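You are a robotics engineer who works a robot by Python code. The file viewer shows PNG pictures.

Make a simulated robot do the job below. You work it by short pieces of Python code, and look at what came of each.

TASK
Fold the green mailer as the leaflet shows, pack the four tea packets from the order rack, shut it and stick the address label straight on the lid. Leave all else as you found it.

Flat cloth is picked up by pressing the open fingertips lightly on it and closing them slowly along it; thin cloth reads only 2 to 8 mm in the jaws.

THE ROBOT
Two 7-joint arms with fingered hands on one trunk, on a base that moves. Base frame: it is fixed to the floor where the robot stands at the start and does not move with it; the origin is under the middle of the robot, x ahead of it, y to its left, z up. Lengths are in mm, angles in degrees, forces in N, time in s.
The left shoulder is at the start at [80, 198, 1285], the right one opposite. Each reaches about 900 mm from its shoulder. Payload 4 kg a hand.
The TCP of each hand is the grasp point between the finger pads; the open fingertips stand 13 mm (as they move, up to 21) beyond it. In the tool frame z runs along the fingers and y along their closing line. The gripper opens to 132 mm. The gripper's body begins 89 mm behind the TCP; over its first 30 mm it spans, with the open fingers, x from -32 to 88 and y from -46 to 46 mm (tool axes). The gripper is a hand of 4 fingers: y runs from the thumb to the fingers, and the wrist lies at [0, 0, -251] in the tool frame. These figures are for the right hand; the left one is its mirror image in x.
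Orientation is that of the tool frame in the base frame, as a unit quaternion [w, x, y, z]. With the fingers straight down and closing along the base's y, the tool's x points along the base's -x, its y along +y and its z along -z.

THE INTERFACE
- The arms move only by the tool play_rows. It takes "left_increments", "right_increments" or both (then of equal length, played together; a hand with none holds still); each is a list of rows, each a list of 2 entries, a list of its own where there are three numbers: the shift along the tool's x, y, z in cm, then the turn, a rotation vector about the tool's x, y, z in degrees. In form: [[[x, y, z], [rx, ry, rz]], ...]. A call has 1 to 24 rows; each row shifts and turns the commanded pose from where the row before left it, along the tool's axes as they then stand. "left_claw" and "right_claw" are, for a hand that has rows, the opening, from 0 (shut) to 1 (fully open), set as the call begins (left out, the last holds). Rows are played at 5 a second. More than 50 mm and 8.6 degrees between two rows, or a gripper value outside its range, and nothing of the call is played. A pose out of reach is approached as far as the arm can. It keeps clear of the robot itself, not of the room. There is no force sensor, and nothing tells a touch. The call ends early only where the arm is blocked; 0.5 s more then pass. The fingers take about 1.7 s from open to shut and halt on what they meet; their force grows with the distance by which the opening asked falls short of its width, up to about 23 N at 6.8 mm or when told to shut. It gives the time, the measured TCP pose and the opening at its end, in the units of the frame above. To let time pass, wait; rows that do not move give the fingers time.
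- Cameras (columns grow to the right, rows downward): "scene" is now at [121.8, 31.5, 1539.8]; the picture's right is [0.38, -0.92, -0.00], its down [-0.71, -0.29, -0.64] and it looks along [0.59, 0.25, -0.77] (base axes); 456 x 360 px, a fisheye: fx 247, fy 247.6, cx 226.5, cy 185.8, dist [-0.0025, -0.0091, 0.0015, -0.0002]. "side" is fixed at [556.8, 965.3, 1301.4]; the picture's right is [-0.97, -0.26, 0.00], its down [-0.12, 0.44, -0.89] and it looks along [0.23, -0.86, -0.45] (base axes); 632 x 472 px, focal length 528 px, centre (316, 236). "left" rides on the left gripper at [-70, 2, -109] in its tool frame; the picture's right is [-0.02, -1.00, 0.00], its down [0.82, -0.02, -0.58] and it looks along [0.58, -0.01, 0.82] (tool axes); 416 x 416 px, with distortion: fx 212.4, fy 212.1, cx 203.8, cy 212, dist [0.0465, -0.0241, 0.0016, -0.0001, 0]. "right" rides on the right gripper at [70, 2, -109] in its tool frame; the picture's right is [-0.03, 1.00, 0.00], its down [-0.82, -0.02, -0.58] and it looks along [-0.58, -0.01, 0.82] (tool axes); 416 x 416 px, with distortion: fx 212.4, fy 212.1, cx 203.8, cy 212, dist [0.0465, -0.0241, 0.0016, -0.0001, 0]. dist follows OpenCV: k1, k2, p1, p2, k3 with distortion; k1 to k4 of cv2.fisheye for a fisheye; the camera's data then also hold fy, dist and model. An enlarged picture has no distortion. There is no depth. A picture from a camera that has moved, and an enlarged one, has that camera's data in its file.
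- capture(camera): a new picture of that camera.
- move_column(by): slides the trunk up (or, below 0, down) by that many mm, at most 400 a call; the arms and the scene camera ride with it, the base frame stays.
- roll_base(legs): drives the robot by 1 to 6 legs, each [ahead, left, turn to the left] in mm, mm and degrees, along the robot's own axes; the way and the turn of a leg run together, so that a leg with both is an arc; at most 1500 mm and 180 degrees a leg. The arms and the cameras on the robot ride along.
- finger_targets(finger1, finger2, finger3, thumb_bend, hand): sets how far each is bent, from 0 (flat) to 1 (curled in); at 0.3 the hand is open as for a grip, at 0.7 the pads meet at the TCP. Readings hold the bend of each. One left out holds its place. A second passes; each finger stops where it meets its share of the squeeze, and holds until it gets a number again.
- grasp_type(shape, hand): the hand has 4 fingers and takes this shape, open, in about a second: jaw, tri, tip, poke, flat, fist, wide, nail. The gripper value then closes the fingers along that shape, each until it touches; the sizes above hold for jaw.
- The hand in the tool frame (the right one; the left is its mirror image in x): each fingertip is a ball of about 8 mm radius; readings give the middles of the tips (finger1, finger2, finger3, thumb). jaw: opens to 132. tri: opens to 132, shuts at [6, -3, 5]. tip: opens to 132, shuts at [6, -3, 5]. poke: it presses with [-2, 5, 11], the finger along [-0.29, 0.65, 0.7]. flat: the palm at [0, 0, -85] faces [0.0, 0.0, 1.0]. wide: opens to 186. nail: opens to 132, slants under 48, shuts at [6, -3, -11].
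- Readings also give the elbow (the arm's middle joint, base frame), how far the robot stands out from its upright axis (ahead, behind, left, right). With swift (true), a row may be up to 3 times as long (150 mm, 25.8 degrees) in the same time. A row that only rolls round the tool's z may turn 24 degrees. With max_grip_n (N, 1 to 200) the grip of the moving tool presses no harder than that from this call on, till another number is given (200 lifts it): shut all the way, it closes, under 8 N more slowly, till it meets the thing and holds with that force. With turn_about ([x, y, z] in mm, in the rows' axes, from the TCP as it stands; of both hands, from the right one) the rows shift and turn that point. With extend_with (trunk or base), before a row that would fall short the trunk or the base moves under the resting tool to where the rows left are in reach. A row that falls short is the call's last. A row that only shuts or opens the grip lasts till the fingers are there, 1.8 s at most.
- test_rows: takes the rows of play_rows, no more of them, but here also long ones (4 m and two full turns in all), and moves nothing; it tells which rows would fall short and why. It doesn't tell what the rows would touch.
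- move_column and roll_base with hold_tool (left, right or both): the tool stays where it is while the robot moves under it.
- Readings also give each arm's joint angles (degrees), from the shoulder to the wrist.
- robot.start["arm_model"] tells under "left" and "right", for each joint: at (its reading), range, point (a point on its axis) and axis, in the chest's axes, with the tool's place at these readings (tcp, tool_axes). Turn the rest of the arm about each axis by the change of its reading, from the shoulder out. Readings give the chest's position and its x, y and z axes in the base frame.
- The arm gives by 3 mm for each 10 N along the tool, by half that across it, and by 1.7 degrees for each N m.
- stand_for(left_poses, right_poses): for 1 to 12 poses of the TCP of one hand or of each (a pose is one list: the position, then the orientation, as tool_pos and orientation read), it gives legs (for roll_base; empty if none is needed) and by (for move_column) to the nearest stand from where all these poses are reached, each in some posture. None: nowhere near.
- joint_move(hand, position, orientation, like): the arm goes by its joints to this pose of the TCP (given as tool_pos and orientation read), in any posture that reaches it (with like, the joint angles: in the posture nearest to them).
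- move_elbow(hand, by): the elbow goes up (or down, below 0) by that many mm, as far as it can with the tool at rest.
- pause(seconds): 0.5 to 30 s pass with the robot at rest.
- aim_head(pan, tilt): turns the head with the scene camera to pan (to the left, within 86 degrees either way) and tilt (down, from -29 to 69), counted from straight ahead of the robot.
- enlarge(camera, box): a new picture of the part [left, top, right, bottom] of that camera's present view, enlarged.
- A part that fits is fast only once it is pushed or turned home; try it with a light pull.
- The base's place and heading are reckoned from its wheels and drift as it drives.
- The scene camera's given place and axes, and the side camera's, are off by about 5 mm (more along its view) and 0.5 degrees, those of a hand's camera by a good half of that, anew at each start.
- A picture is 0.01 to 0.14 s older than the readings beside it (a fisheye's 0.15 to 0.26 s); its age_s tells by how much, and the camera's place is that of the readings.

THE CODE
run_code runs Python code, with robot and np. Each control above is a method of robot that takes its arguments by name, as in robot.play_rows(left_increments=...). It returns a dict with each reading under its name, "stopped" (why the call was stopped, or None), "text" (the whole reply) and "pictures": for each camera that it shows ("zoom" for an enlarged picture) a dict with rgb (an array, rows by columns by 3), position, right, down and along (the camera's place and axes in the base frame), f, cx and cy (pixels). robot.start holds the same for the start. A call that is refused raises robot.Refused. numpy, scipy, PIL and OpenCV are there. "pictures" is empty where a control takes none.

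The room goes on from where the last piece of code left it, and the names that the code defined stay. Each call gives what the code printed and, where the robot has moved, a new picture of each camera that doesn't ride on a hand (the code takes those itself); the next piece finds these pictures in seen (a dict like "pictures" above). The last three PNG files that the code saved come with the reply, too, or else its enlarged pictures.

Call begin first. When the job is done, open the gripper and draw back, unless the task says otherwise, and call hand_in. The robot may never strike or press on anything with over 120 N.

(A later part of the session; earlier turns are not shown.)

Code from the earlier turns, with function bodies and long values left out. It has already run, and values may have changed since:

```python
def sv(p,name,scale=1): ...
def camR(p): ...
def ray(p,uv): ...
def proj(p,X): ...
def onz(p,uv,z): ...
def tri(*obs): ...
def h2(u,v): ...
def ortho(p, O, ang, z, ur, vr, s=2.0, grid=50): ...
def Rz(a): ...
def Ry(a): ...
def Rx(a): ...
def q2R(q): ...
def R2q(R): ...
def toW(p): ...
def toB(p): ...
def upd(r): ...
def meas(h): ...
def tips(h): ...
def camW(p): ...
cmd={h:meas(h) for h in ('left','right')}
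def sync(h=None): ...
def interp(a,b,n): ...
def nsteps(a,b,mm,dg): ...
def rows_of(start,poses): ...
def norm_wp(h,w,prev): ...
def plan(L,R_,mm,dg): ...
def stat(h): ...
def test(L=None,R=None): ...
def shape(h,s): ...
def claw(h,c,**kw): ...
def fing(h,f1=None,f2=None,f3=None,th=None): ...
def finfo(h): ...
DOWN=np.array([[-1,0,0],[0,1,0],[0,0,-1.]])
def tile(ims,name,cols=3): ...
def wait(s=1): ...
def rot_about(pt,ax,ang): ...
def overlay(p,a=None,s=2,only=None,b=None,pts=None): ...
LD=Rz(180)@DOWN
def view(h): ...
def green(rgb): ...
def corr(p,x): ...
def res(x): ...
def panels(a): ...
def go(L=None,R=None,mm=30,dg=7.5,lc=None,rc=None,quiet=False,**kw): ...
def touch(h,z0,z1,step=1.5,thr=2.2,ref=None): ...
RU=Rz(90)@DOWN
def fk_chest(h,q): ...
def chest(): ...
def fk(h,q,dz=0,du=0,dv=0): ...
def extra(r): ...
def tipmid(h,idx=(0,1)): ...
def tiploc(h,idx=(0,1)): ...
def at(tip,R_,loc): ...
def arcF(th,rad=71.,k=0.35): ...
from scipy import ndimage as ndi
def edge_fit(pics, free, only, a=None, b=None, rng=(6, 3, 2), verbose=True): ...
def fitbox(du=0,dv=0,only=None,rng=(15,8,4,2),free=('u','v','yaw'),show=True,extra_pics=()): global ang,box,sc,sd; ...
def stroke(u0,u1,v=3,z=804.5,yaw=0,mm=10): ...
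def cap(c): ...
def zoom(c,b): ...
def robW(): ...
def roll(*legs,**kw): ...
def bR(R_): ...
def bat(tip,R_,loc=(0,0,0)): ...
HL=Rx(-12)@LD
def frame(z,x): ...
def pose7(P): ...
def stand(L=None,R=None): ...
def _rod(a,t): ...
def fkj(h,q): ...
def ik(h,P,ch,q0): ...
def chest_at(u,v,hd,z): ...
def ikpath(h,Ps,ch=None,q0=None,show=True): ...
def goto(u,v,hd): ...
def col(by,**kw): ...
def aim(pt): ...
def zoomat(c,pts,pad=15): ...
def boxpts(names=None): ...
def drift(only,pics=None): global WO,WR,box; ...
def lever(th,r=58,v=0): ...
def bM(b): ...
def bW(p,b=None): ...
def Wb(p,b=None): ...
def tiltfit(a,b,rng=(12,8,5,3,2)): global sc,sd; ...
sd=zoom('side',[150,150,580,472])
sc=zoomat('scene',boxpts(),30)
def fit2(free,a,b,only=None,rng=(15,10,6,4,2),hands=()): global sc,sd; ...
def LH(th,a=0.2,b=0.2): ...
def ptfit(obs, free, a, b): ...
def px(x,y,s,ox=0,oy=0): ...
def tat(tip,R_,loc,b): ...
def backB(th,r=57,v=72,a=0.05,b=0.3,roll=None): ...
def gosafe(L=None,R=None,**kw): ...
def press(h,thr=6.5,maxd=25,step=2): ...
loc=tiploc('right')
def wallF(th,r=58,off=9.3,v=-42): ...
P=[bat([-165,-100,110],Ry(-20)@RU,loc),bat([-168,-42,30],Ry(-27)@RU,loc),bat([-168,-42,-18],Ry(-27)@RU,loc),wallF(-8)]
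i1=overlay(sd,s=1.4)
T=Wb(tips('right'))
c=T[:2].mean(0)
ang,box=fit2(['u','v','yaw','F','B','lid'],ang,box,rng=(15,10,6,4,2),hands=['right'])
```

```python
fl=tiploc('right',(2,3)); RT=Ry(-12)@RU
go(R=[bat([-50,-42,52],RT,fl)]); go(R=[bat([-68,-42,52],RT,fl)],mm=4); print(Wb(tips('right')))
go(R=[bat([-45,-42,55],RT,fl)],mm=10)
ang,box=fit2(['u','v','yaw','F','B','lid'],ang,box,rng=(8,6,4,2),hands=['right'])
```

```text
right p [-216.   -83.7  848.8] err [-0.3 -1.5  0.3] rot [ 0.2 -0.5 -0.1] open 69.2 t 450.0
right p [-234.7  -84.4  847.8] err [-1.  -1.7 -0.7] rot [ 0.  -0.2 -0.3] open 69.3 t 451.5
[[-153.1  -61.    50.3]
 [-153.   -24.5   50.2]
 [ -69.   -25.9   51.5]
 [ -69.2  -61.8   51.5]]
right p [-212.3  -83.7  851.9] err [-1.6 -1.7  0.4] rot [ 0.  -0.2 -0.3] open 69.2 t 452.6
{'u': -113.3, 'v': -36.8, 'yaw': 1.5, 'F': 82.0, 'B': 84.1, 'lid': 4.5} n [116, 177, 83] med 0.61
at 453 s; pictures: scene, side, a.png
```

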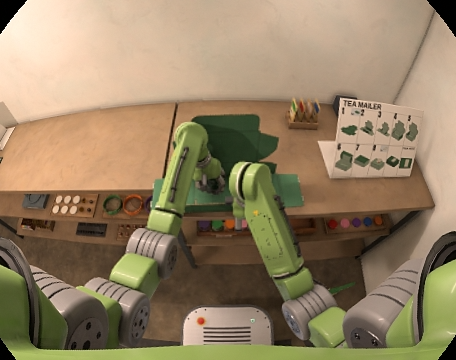

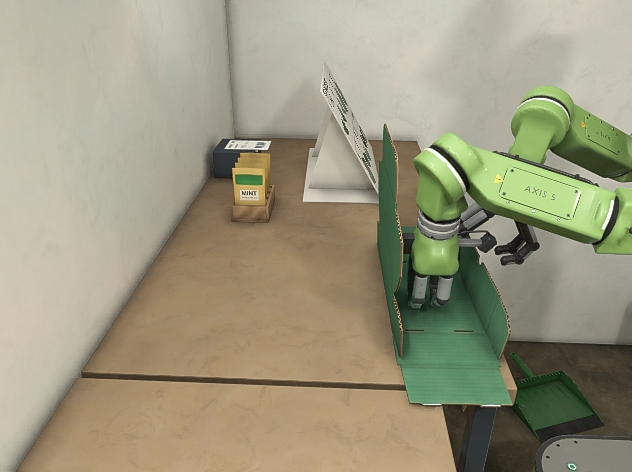

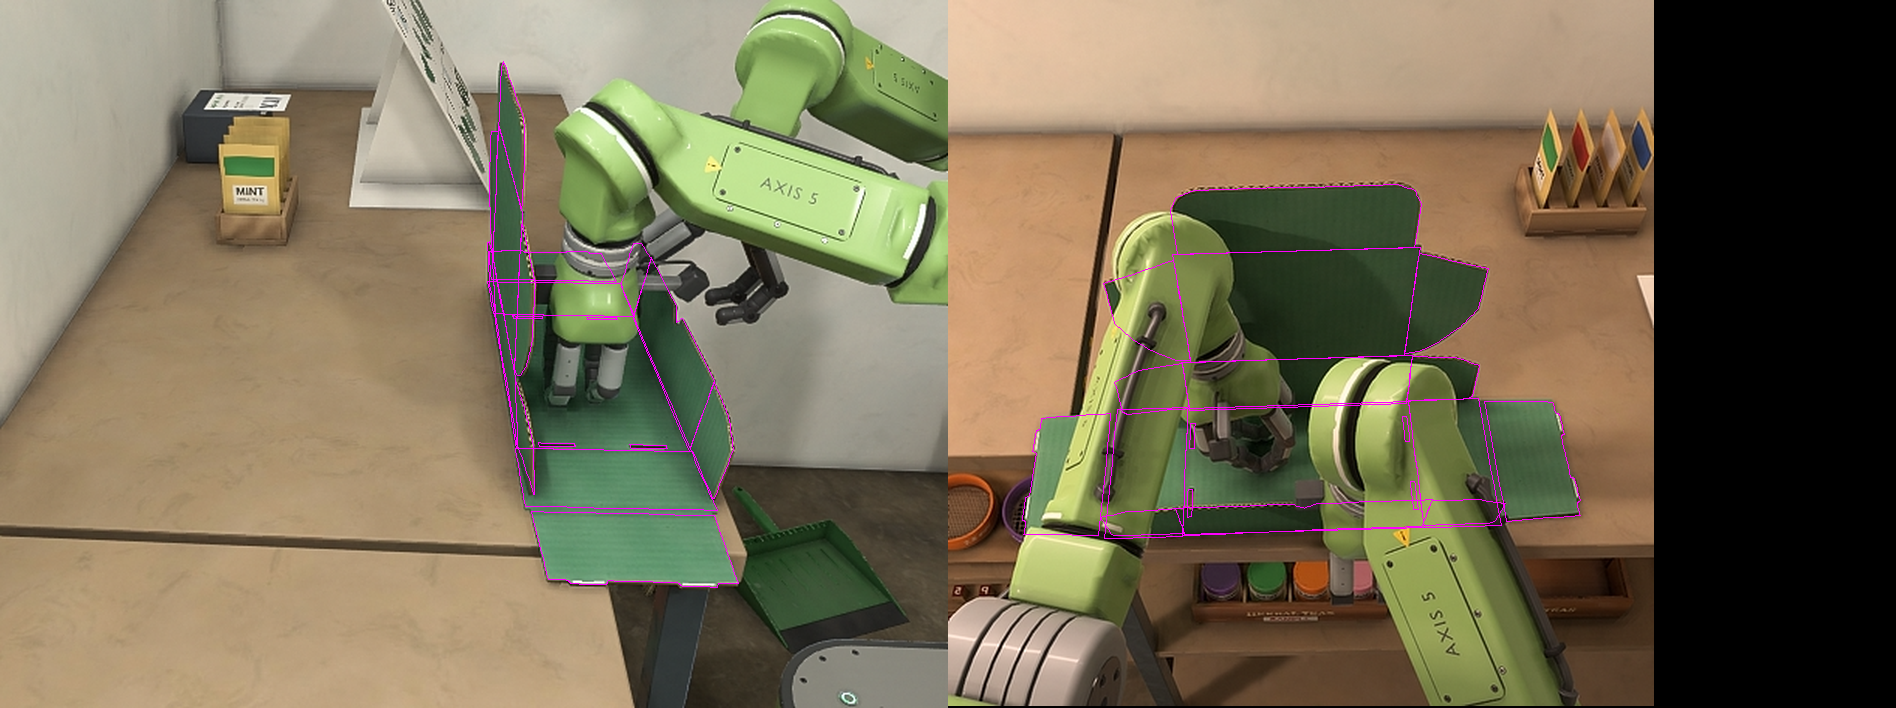

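```python
go(R=[wallF(70),wallF(80)],mm=12); go(R=[wallF(91)],mm=3); T=Wb(tips('right'))
c=T[:2].mean(0); print('angle',np.degrees(np.arctan2(c[2]+1.3,-(c[0]+72.6))+np.arcsin(9.3/np.hypot(c[2]+1.3,c[0]+72.6))))
go(R=[wallF(75)],mm=10); wait(1)
ang['F']=88
ang,box=fit2(['u','v','yaw','F','B','lid'],ang,box,rng=(8,6,4,2),hands=['right'])
```

```text
right p [-174.7  -82.6  851.6] err [-0.9 -1.9 -0.2] rot [ 0.1 -0.1  0.1] open 69.4 t 453.9
right p [-163.3  -82.2  852.5] err [-0.1 -1.8 -0.9] rot [-0.2 -0.1 -0.3] open 69.4 t 455.0
angle 91.13145743643884
right p [-179.2  -81.9  851.3] err [-0.6 -1.1  0.9] rot [ 0.2 -0.1 -0.1] open 69.4 t 455.9
{'u': -112.2, 'v': -36.9, 'yaw': 1.8, 'F': 87.2, 'B': 85.6, 'lid': 2.9} n [122, 177, 100] med 0.4
at 457 s; pictures: scene, side, a.png
```

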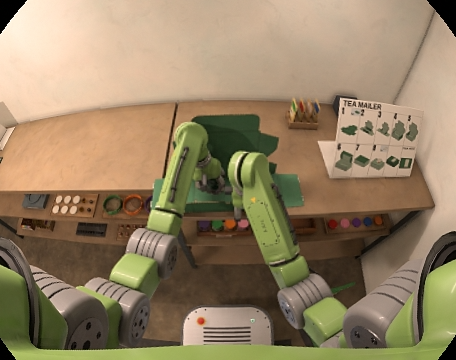

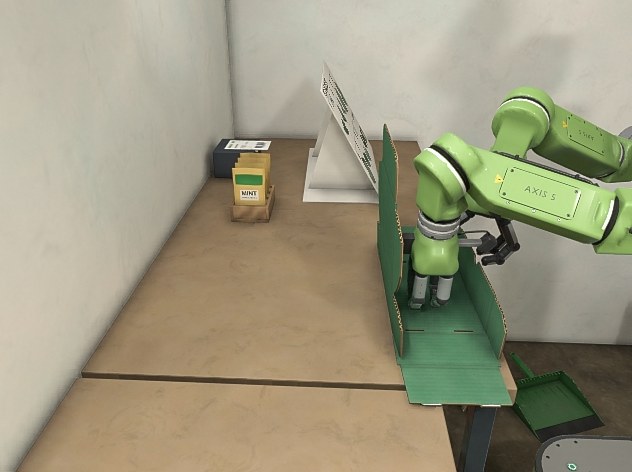

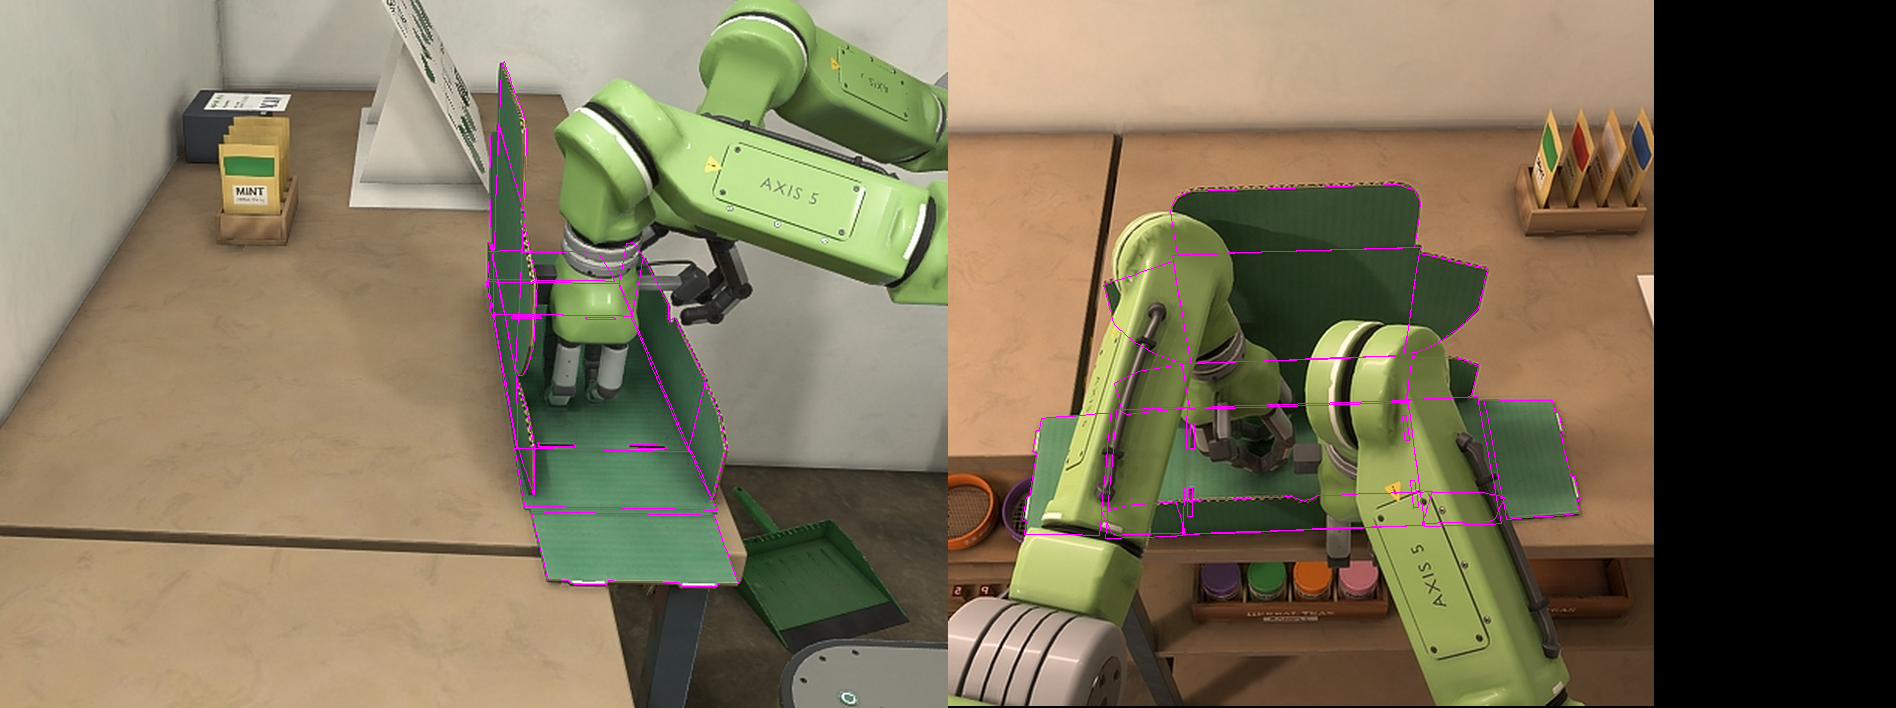

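```python
go(L=[(cmd['left'][0]+[0,0,18],None)],mm=6); sync('left')
gosafe(L=[bat([-5,70,110],HL),bat([-20,200,150],Rx(-25)@LD)])
go(R=[bat([-100,-42,100],Ry(-8)@RU,loc)]); sync('right')
shape('right','jaw'); wait(1.5); claw('right',0.3); wait(1)
RG=Ry(-3)@RU
go(R=[bat([-76,-30,100],RG,[0,0,5]),bat([-75.5,-30,55],RG,[0,0,5])],mm=15); print(Wb(tips('right')))
claw('right',0,max_grip_n=8); wait(1.5); finfo('right')
tile([zoom('side',[300,120,590,440]),cap('right')],'a.png')
```

```text
left p [-101.6    5.3  825.2] err [ 1.4  1.2 -1.3] rot [ 0.1 -0.1 -0.2] open 0.0 t 457.9
left p [-138.6  160.3  954.1] err [-0.1 -2.   1.6] rot [0.1 0.  0.1] open 0.0 t 460.3
right p [-183.7  -82.8  896. ] err [-2.5 -1.4  0.4] rot [-0.1 -0.2 -0. ] open 69.4 t 461.9
right p [-185.7  -68.9  861.2] err [ 1.3  0.4 -1.3] rot [ 0.  -0.  -0.1] open 40.1 t 469.4
[[-101.7  -48.1   51.9]
 [-101.5  -11.8   52.8]
 [ -45.9  -11.7   55.7]
 [ -46.9  -49.1   55.2]]
right jaw 0.0 [0.7, 0.7, 0.7, 0.7] [[18.2, 6.3, 4.7], [-18.4, 6.3, 5.0], [-18.1, -7.3, 5.3], [19.2, -6.2, 4.4]]
at 473 s; pictures: scene, side, a.png
```

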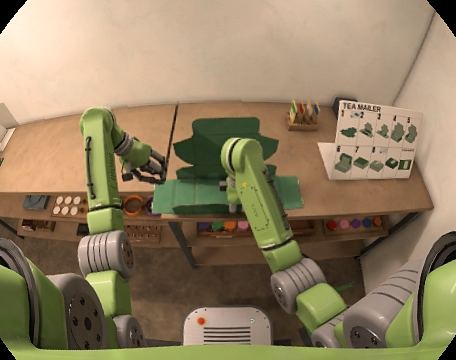

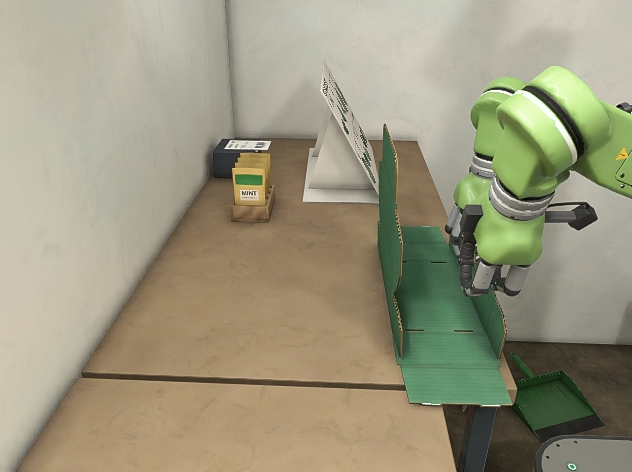

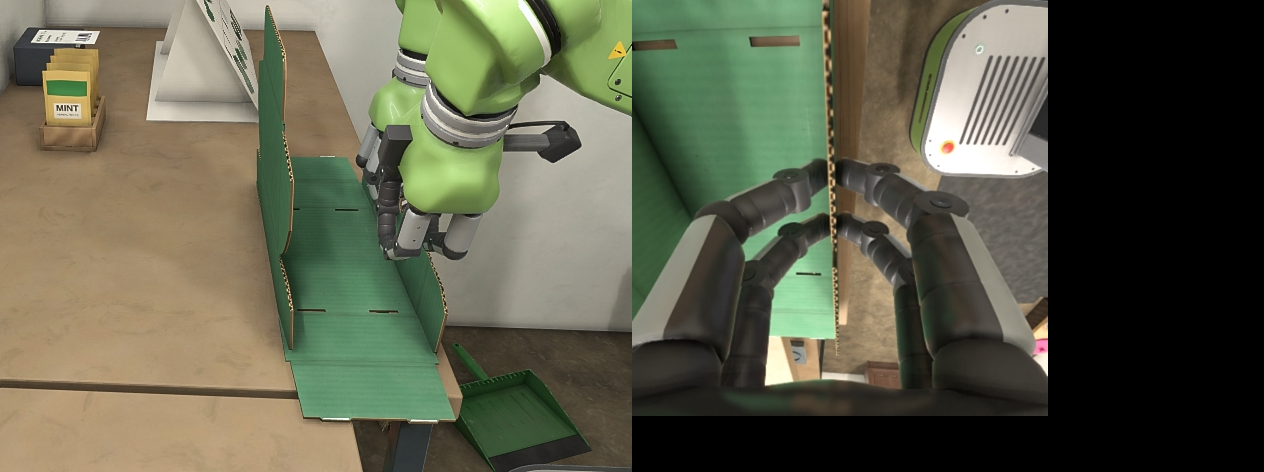

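```python
go(L=[(cmd['left'][0]+[-20,90,0],None)])
def movebox(h,u,v,yaw,mm=6,dz=0):
    p,R_=cmd[h]; d=Rz(yaw-box['yaw']); c=np.array([box['u'],box['v'],0])
    go(**{h[0].upper():[(d@(p-c)+[u,v,dz],d@R_)]},mm=mm,dg=2); box.update(u=u,v=v,yaw=yaw)
movebox('right',-156,15,0)
claw('right',0.3,max_grip_n=200); wait(0.5)
go(R=[(cmd['right'][0]+[0,0,50],None)],mm=12)
go(R=[bat([-60,-150,150],Ry(-10)@RU)])
ang,box=fit2(['u','v','yaw','F','B','lid'],ang,box,rng=(10,6,4,2))
```

```text
left p [-158.5  251.1  953.4] err [-0.  -1.2  0.9] rot [0.1 0.1 0.1] open 0.0 t 474.9
right p [-230.3  -16.   860.9] err [ 1.5 -1.  -1.6] rot [0.  0.1 0. ] open 0.3 t 477.7
right p [-231.1  -15.8  912.1] err [ 0.7 -0.8 -0.4] rot [ 0.2 -0.   0.1] open 39.9 t 481.1
right p [-213.2 -135.3  950.9] err [ 2.8 -0.3 -1.6] rot [0.2 0.4 0.2] open 39.9 t 482.7
{'u': -156.2, 'v': 12.4, 'yaw': -1.3, 'F': 88.8, 'B': 82.8, 'lid': 3.9} n [115, 201] med 0.44
at 483 s; pictures: scene, side, a.png
```

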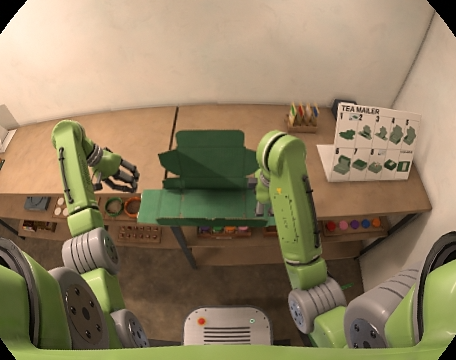

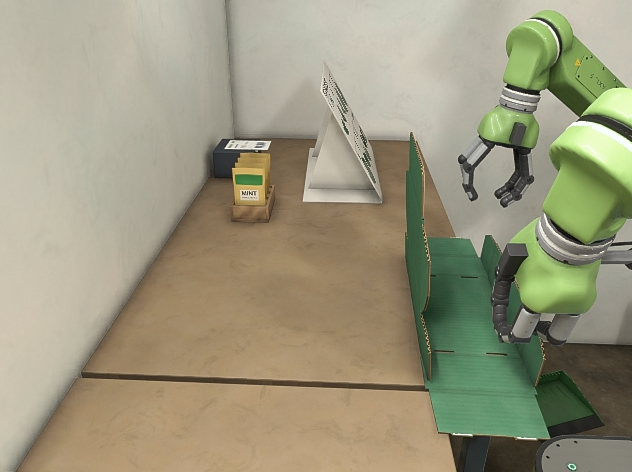

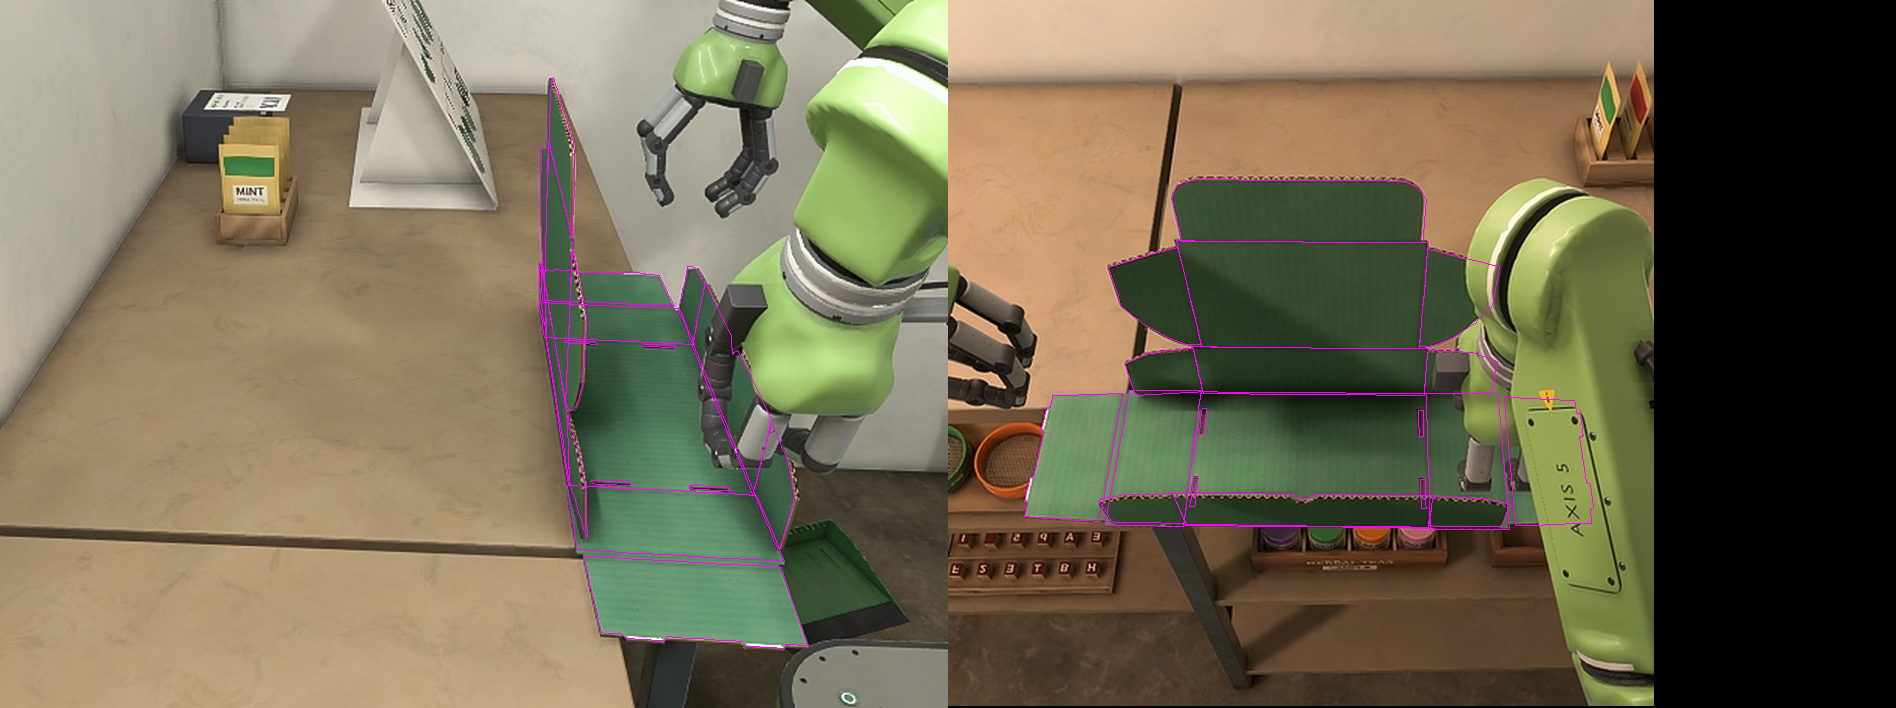

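```python
claw('right',0); wait(1)
goto(-685,12,0); aim([-140,12,830]); col(-30)
FL3=['IL','IR','F','eFL','eFR']
drift(FL3)
HR=Rx(12)@DOWN; print(HR[:,2])
def HS(h,a=0.,b=0.45):
    s=1 if h=='left' else -1
    return frame([a,-s,-b],[0,0,-s])
def ear(h,f,psi,r=48,off=18,z=36,a=0.,b=0.45):
    s=1 if h=='left' else -1; t=np.radians(psi)
    e=np.array([-f*np.sin(t),s*np.cos(t),0]); n=np.array([f*np.cos(t),s*np.sin(t),0])
    return bat(np.array([f*72.6,s*112,z])+r*e+off*n,HS(h,a,b),[0,0,5])
print(meas('left')[0],meas('right')[0])
gosafe(R=[bat([-10,-60,130],Rx(12)@Rz(45)@DOWN),bat([0,-10,100],HR),bat([3,-10,24],HR)]); press('right',7)
P=[bat([-60,250,130],frame([0,-1,-1],[0.7,0,-1]),[0,0,5]),bat([-125,215,70],HS('left'),[0,0,5]),bat([-125,160,36],HS('left'),[0,0,5])]
test(L=P+[ear('left',-1,t) for t in (0,45,90,131)])
```

```text
robot (array([-687.5,   11.4]), np.float64(0.14298352895535693))
chest [-671.4   13.4 1278.1]
{'u': -156.0, 'v': 12.2, 'yaw': -1.2} n [83] med 0.46
{'u': -156.2, 'v': 11.9, 'yaw': -1.4} n [95] med 0.39
[ 0.   0.2 -1. ]
[-179.   295.7  924.7] [-232.7  -91.7  922.4]
right p [-152.4    3.3  827.4] err [0.9 1.1 0.9] rot [-0.1  0.  -0.2] open 0.0 t 494.8
[(824.5, -0.4), (822.5, -0.3), (820.5, 1.0), (818.5, 0.7), (816.5, 1.4), (814.5, 2.6), (812.5, 4.5), (810.5, 6.2), (808.5, 8.1)]
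every row is in reach
left fingertips at the last pose, as now bent (base frame): [[479.0, 296.0, 853.0], [476.0, 312.0, 821.0], [466.0, 311.0, 821.0], [470.0, 296.0, 854.0]]
at 500 s; pictures: scene, side, 643_zoom.png, 645_zoom.png
```

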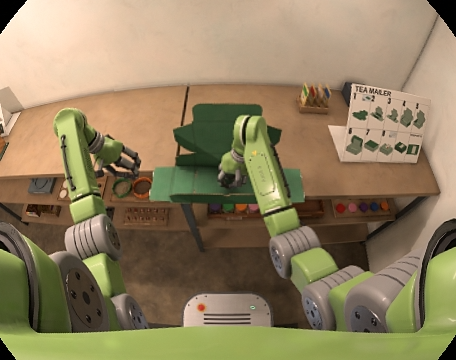

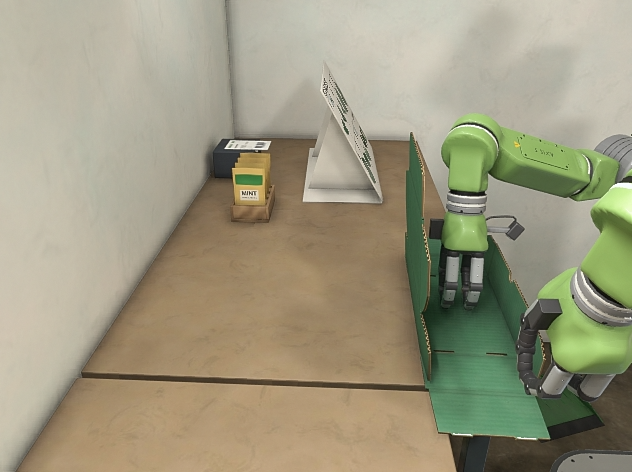

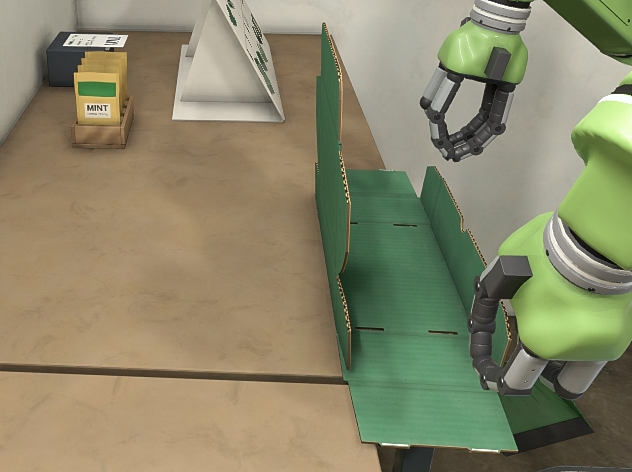

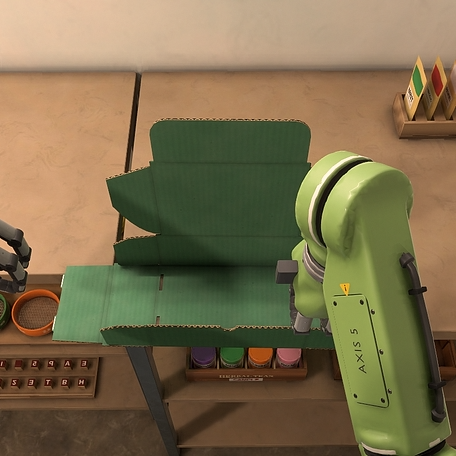

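```python
go(L=P); go(L=[ear('left',-1,t) for t in range(0,91,10)],mm=8); ang['eFL']=90
i1=overlay(zoomat('scene',bW([[-100,200,0],[100,50,80],[100,200,80],[-100,50,0]]),5),s=1.4)
go(L=[ear('left',-1,t) for t in range(98,132,8)],mm=6); ang['eFL']=130
i2=overlay(zoomat('scene',bW([[-100,200,0],[100,50,80],[100,200,80],[-100,50,0]]),5),s=1.4); wait(0.5)
go(L=[ear('left',-1,t) for t in (115,100,85)]+[bat([-25,185,55],HS('left'),[0,0,5])],mm=10); ang['eFL']=90
i3=overlay(zoomat('scene',bW([[-100,200,0],[100,50,80],[100,200,80],[-100,50,0]]),5),s=1.4)
tile([i1,i2,i3],'a.png')
```

```text
left p [-278.2  178.   838.8] err [-0.7 -1.4 -1.8] rot [ 0.1  0.1 -0.1] open 0.0 t 503.8
left p [-180.1  149.1  839.7] err [-2.3  1.8 -0.9] rot [-0.  -0.3  0.4] open 0.0 t 508.9
left p [-179.   115.2  840.2] err [-0.8  3.  -0.4] rot [-0.2 -0.4  0.4] open 0.0 t 511.4
left p [-177.3  203.2  857.9] err [-0.3  1.  -1.7] rot [-0.   0.1 -0.1] open 0.0 t 515.4
at 515 s; pictures: scene, side, a.png
```

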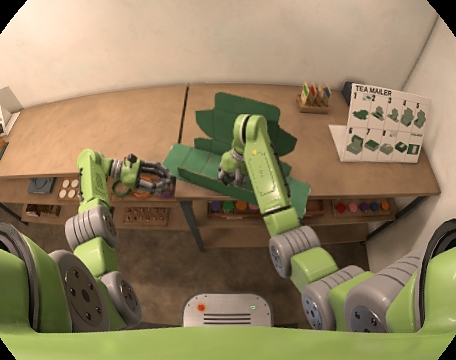

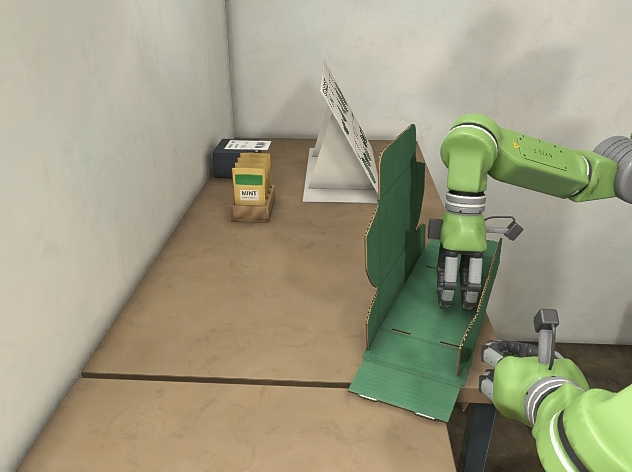

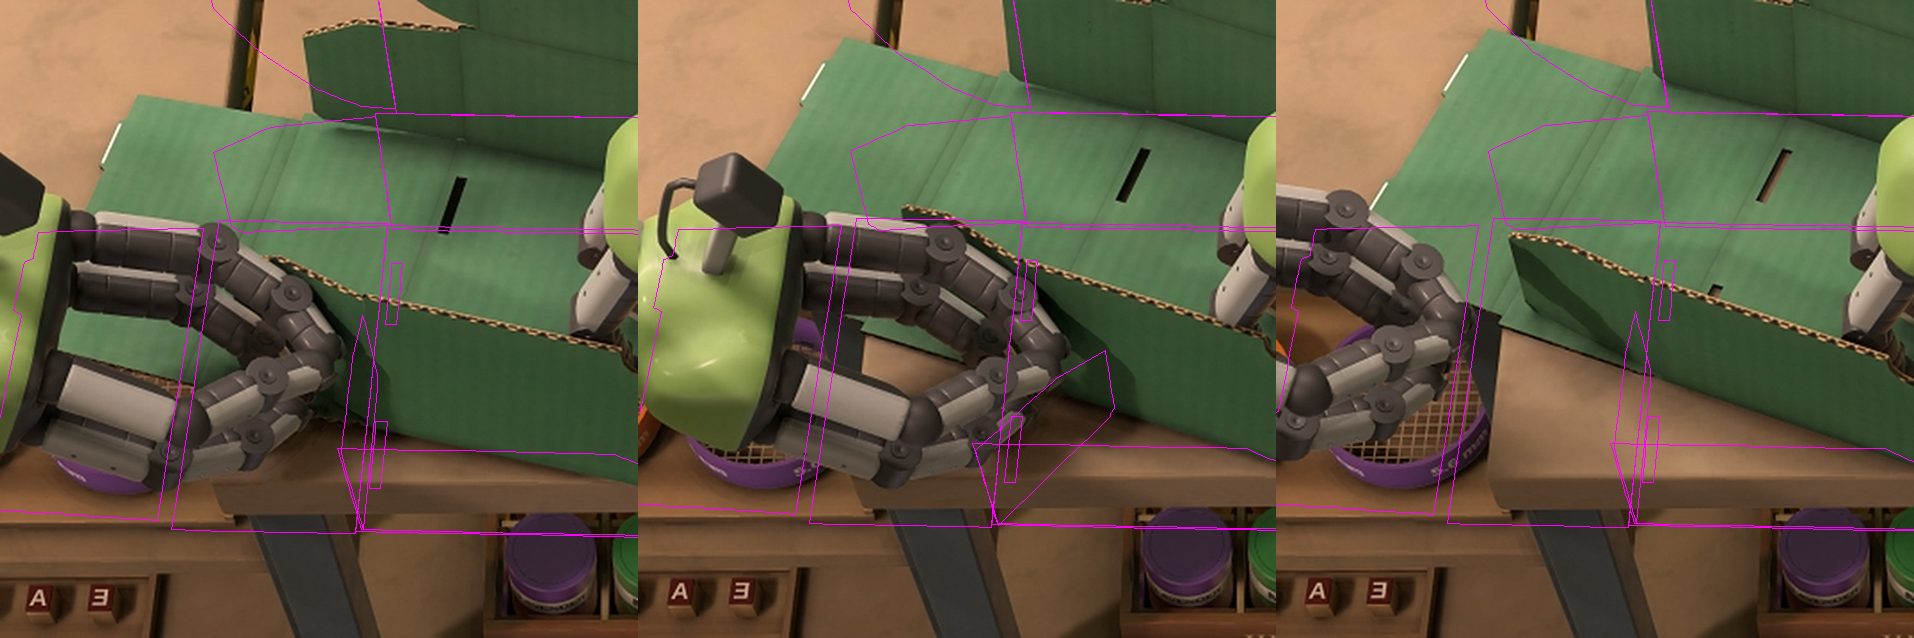

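```python
go(L=[bat([-40,260,110],HS('left',0.3,0.7),[0,0,5])]); sync('left')
go(R=[(cmd['right'][0]+[0,0,18],None)],mm=6); sync('right')
go(R=[(cmd['right'][0]+[0,0,85],None),(cmd['right'][0]+[-60,-110,140],None)])
b=dict(box); b.update(u=-125,v=5,yaw=-22); ang['eFL']=8
ang,box=fit2(['u','v','yaw','F','B','lid'],ang,b,rng=(30,20,15,10,6,4,2))
```

```text
left p [-192.6  277.5  914.6] err [-0.9  0.5 -0.7] rot [-0.  -0.1  0.2] open 0.0 t 516.7
right p [-153.4    4.7  827.1] err [-0.2  2.6  0.6] rot [-0.1 -0.1 -0.1] open 0.0 t 517.6
right p [-212.5 -105.3  967.2] err [ 1.  -0.   0.1] rot [ 0.1 -0.  -0. ] open 0.0 t 520.4
{'u': -131.7, 'v': -10.7, 'yaw': -21.2, 'F': 84.1, 'B': 83.9, 'lid': 1.8} n [214, 187] med 0.53
at 520 s; pictures: scene, side, a.png
```

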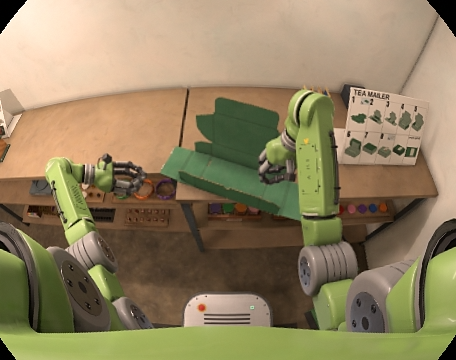

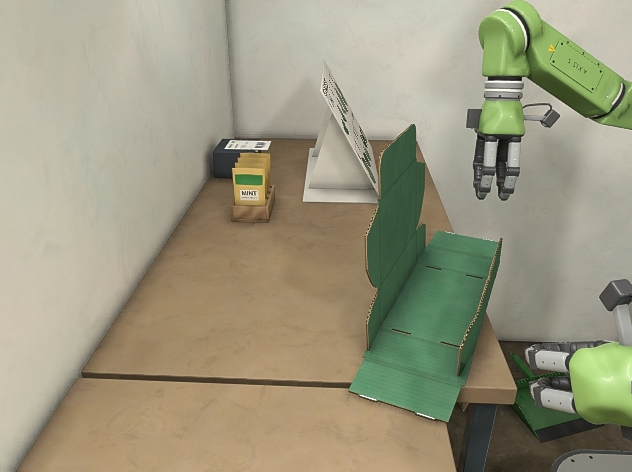

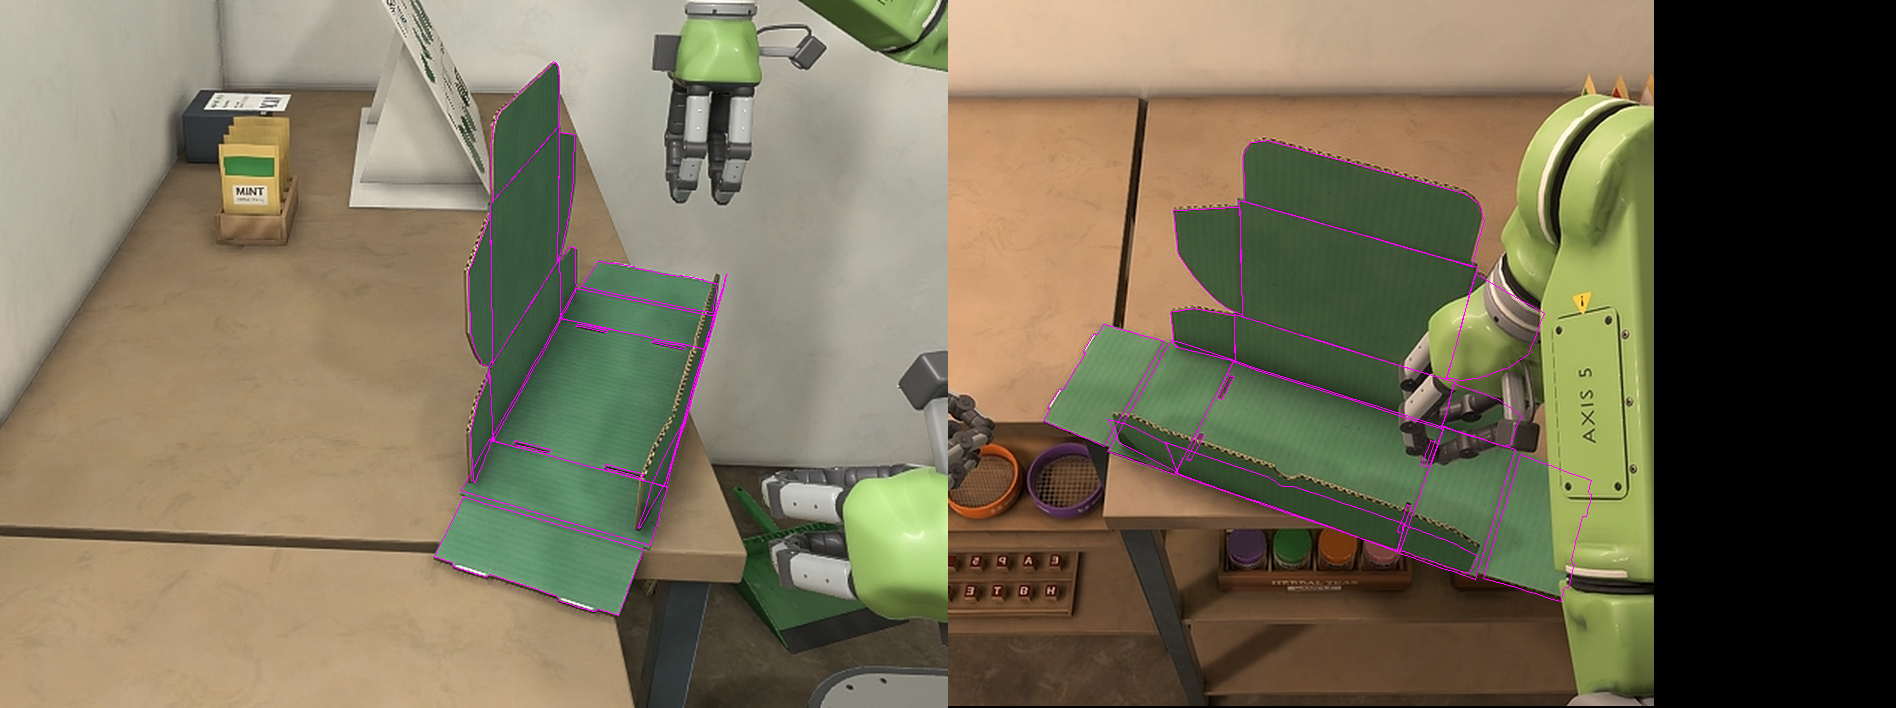

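```python
EDGES={'F':[(1,2),(4,5)],'eF':[(2,3),(3,4),(4,5)],'eB':[(2,3),(3,4),(4,5)],'d':[(2,3),(3,4),(4,5),(5,6)],'tuck':[(0,1),(1,2),(2,3),(3,4),(4,5),(5,6),(6,7)],'I':[(0,1),(1,2),(5,6),(9,10),(10,11)],'S':[(0,1),(2,3)]}
def gimg(p):
    if 'g' not in p:
        f=p['rgb'].astype(np.float32); p['g']=ndi.gaussian_filter((f[...,1]-f[...,0])/(f[...,1]+f[...,0]+20),0.6)
    return p['g']
def escore(pics,a,b,names):
    P=panels(a); tot=0
    for n in names:
        A=bW(P[n],b); key=n if n in EDGES else n[:-1]
        c=A.mean(0); nn=np.cross(A[1]-A[0],A[-1]-A[0]); nn/=np.linalg.norm(nn)
        A0=P00[n]; s0=np.sign(np.cross(A0[1]-A0[0],A0[-1]-A0[0])[2]); nn=nn*s0
        E=[];I=[]
        for i,j in EDGES[key]:
            d=A[j]-A[i]; L=np.linalg.norm(d); m=max(1,int(L/2)); q=A[i]+((np.arange(m)+.5)/m)[:,None]*d
            o=np.cross(d/L,nn); o*=np.sign(o@(A[i]-c)); E.append(q-1.3*nn); I.append(q-o*4)
        E=np.vstack(E);I=np.vstack(I)
        for p in pics:
            g=gimg(p); J=I-(2.6*nn if (p['position']-c)@nn<0 else 0)
            cc=(E-p['position'])@camR(p); ok=(cc[:,2]>20)&(np.hypot(cc[:,0],cc[:,1])<1.3*cc[:,2])
            e=proj(p,E);i_=proj(p,J); ok&=(e.min(1)>0)&(e[:,0]<g.shape[1]-1)&(e[:,1]<g.shape[0]-1)
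            ge=ndi.map_coordinates(g,[e[:,1],e[:,0]],order=1,mode='nearest'); gi=ndi.map_coordinates(g,[i_[:,1],i_[:,0]],order=1,mode='nearest')
            tot+=(np.clip(np.minimum(gi,0.15)-np.maximum(ge,-0.03),0,1)*ok*(gi>0.05)).sum()
    return tot
P00=panels({})
def scan(pics,k,lo,hi,names=None,step=1.):
    xs=np.arange(lo,hi+.01,step); S=np.array([escore(pics,{**ang,k:x},box,names or [k]) for x in xs]); i=S.argmax()
    w=np.clip(S-0.75*S[i],0,None)*(np.abs(xs-xs[i])<5); x=float((xs*w).sum()/max(w.sum(),1e-9)); ang[k]=x; print(k,round(x,1),'score',S[i].round(1),'median',np.median(S).round(1)); return x
LOW=np.array([[-80,-190,0],[-80,190,0],[80,-190,80],[80,190,80],[-80,-190,80],[-80,190,80]])
def look(pts=None,hands=(),pad=5):
    global sd,sc,pics
    pts=bW(LOW if pts is None else pts); sd=zoomat('side',pts,pad); sc=zoomat('scene',pts,pad); pics=[sd,sc]+[cap(h) for h in hands]
def show(name='a.png',only=None):
    if len(pics)==2: tile([overlay(sd,s=1.5,only=only),overlay(sc,s=1.9,only=only)],name)
    else: tile([overlay(sd,s=1.5,only=only),overlay(sc,s=1.55,only=only)]+[overlay(p,s=1.7,only=only) for p in pics[2:]],name,2)
look(); scan(pics,'F',75,115); scan(pics,'eFL',-10,40); scan(pics,'eFR',-10,30)
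ang,box=edge_fit(pics,['u','v','yaw'],['IL','IR'],rng=(4,2)); show()
```

```text
F 93.0 score 24.9 median 0.2
eFL 8.6 score 15.5 median 1.5
eFR 2.0 score 6.9 median 2.7
{'u': -131.1, 'v': -10.5, 'yaw': -21.2} n [29, 37] med 0.22
at 520 s; pictures: a.png
```

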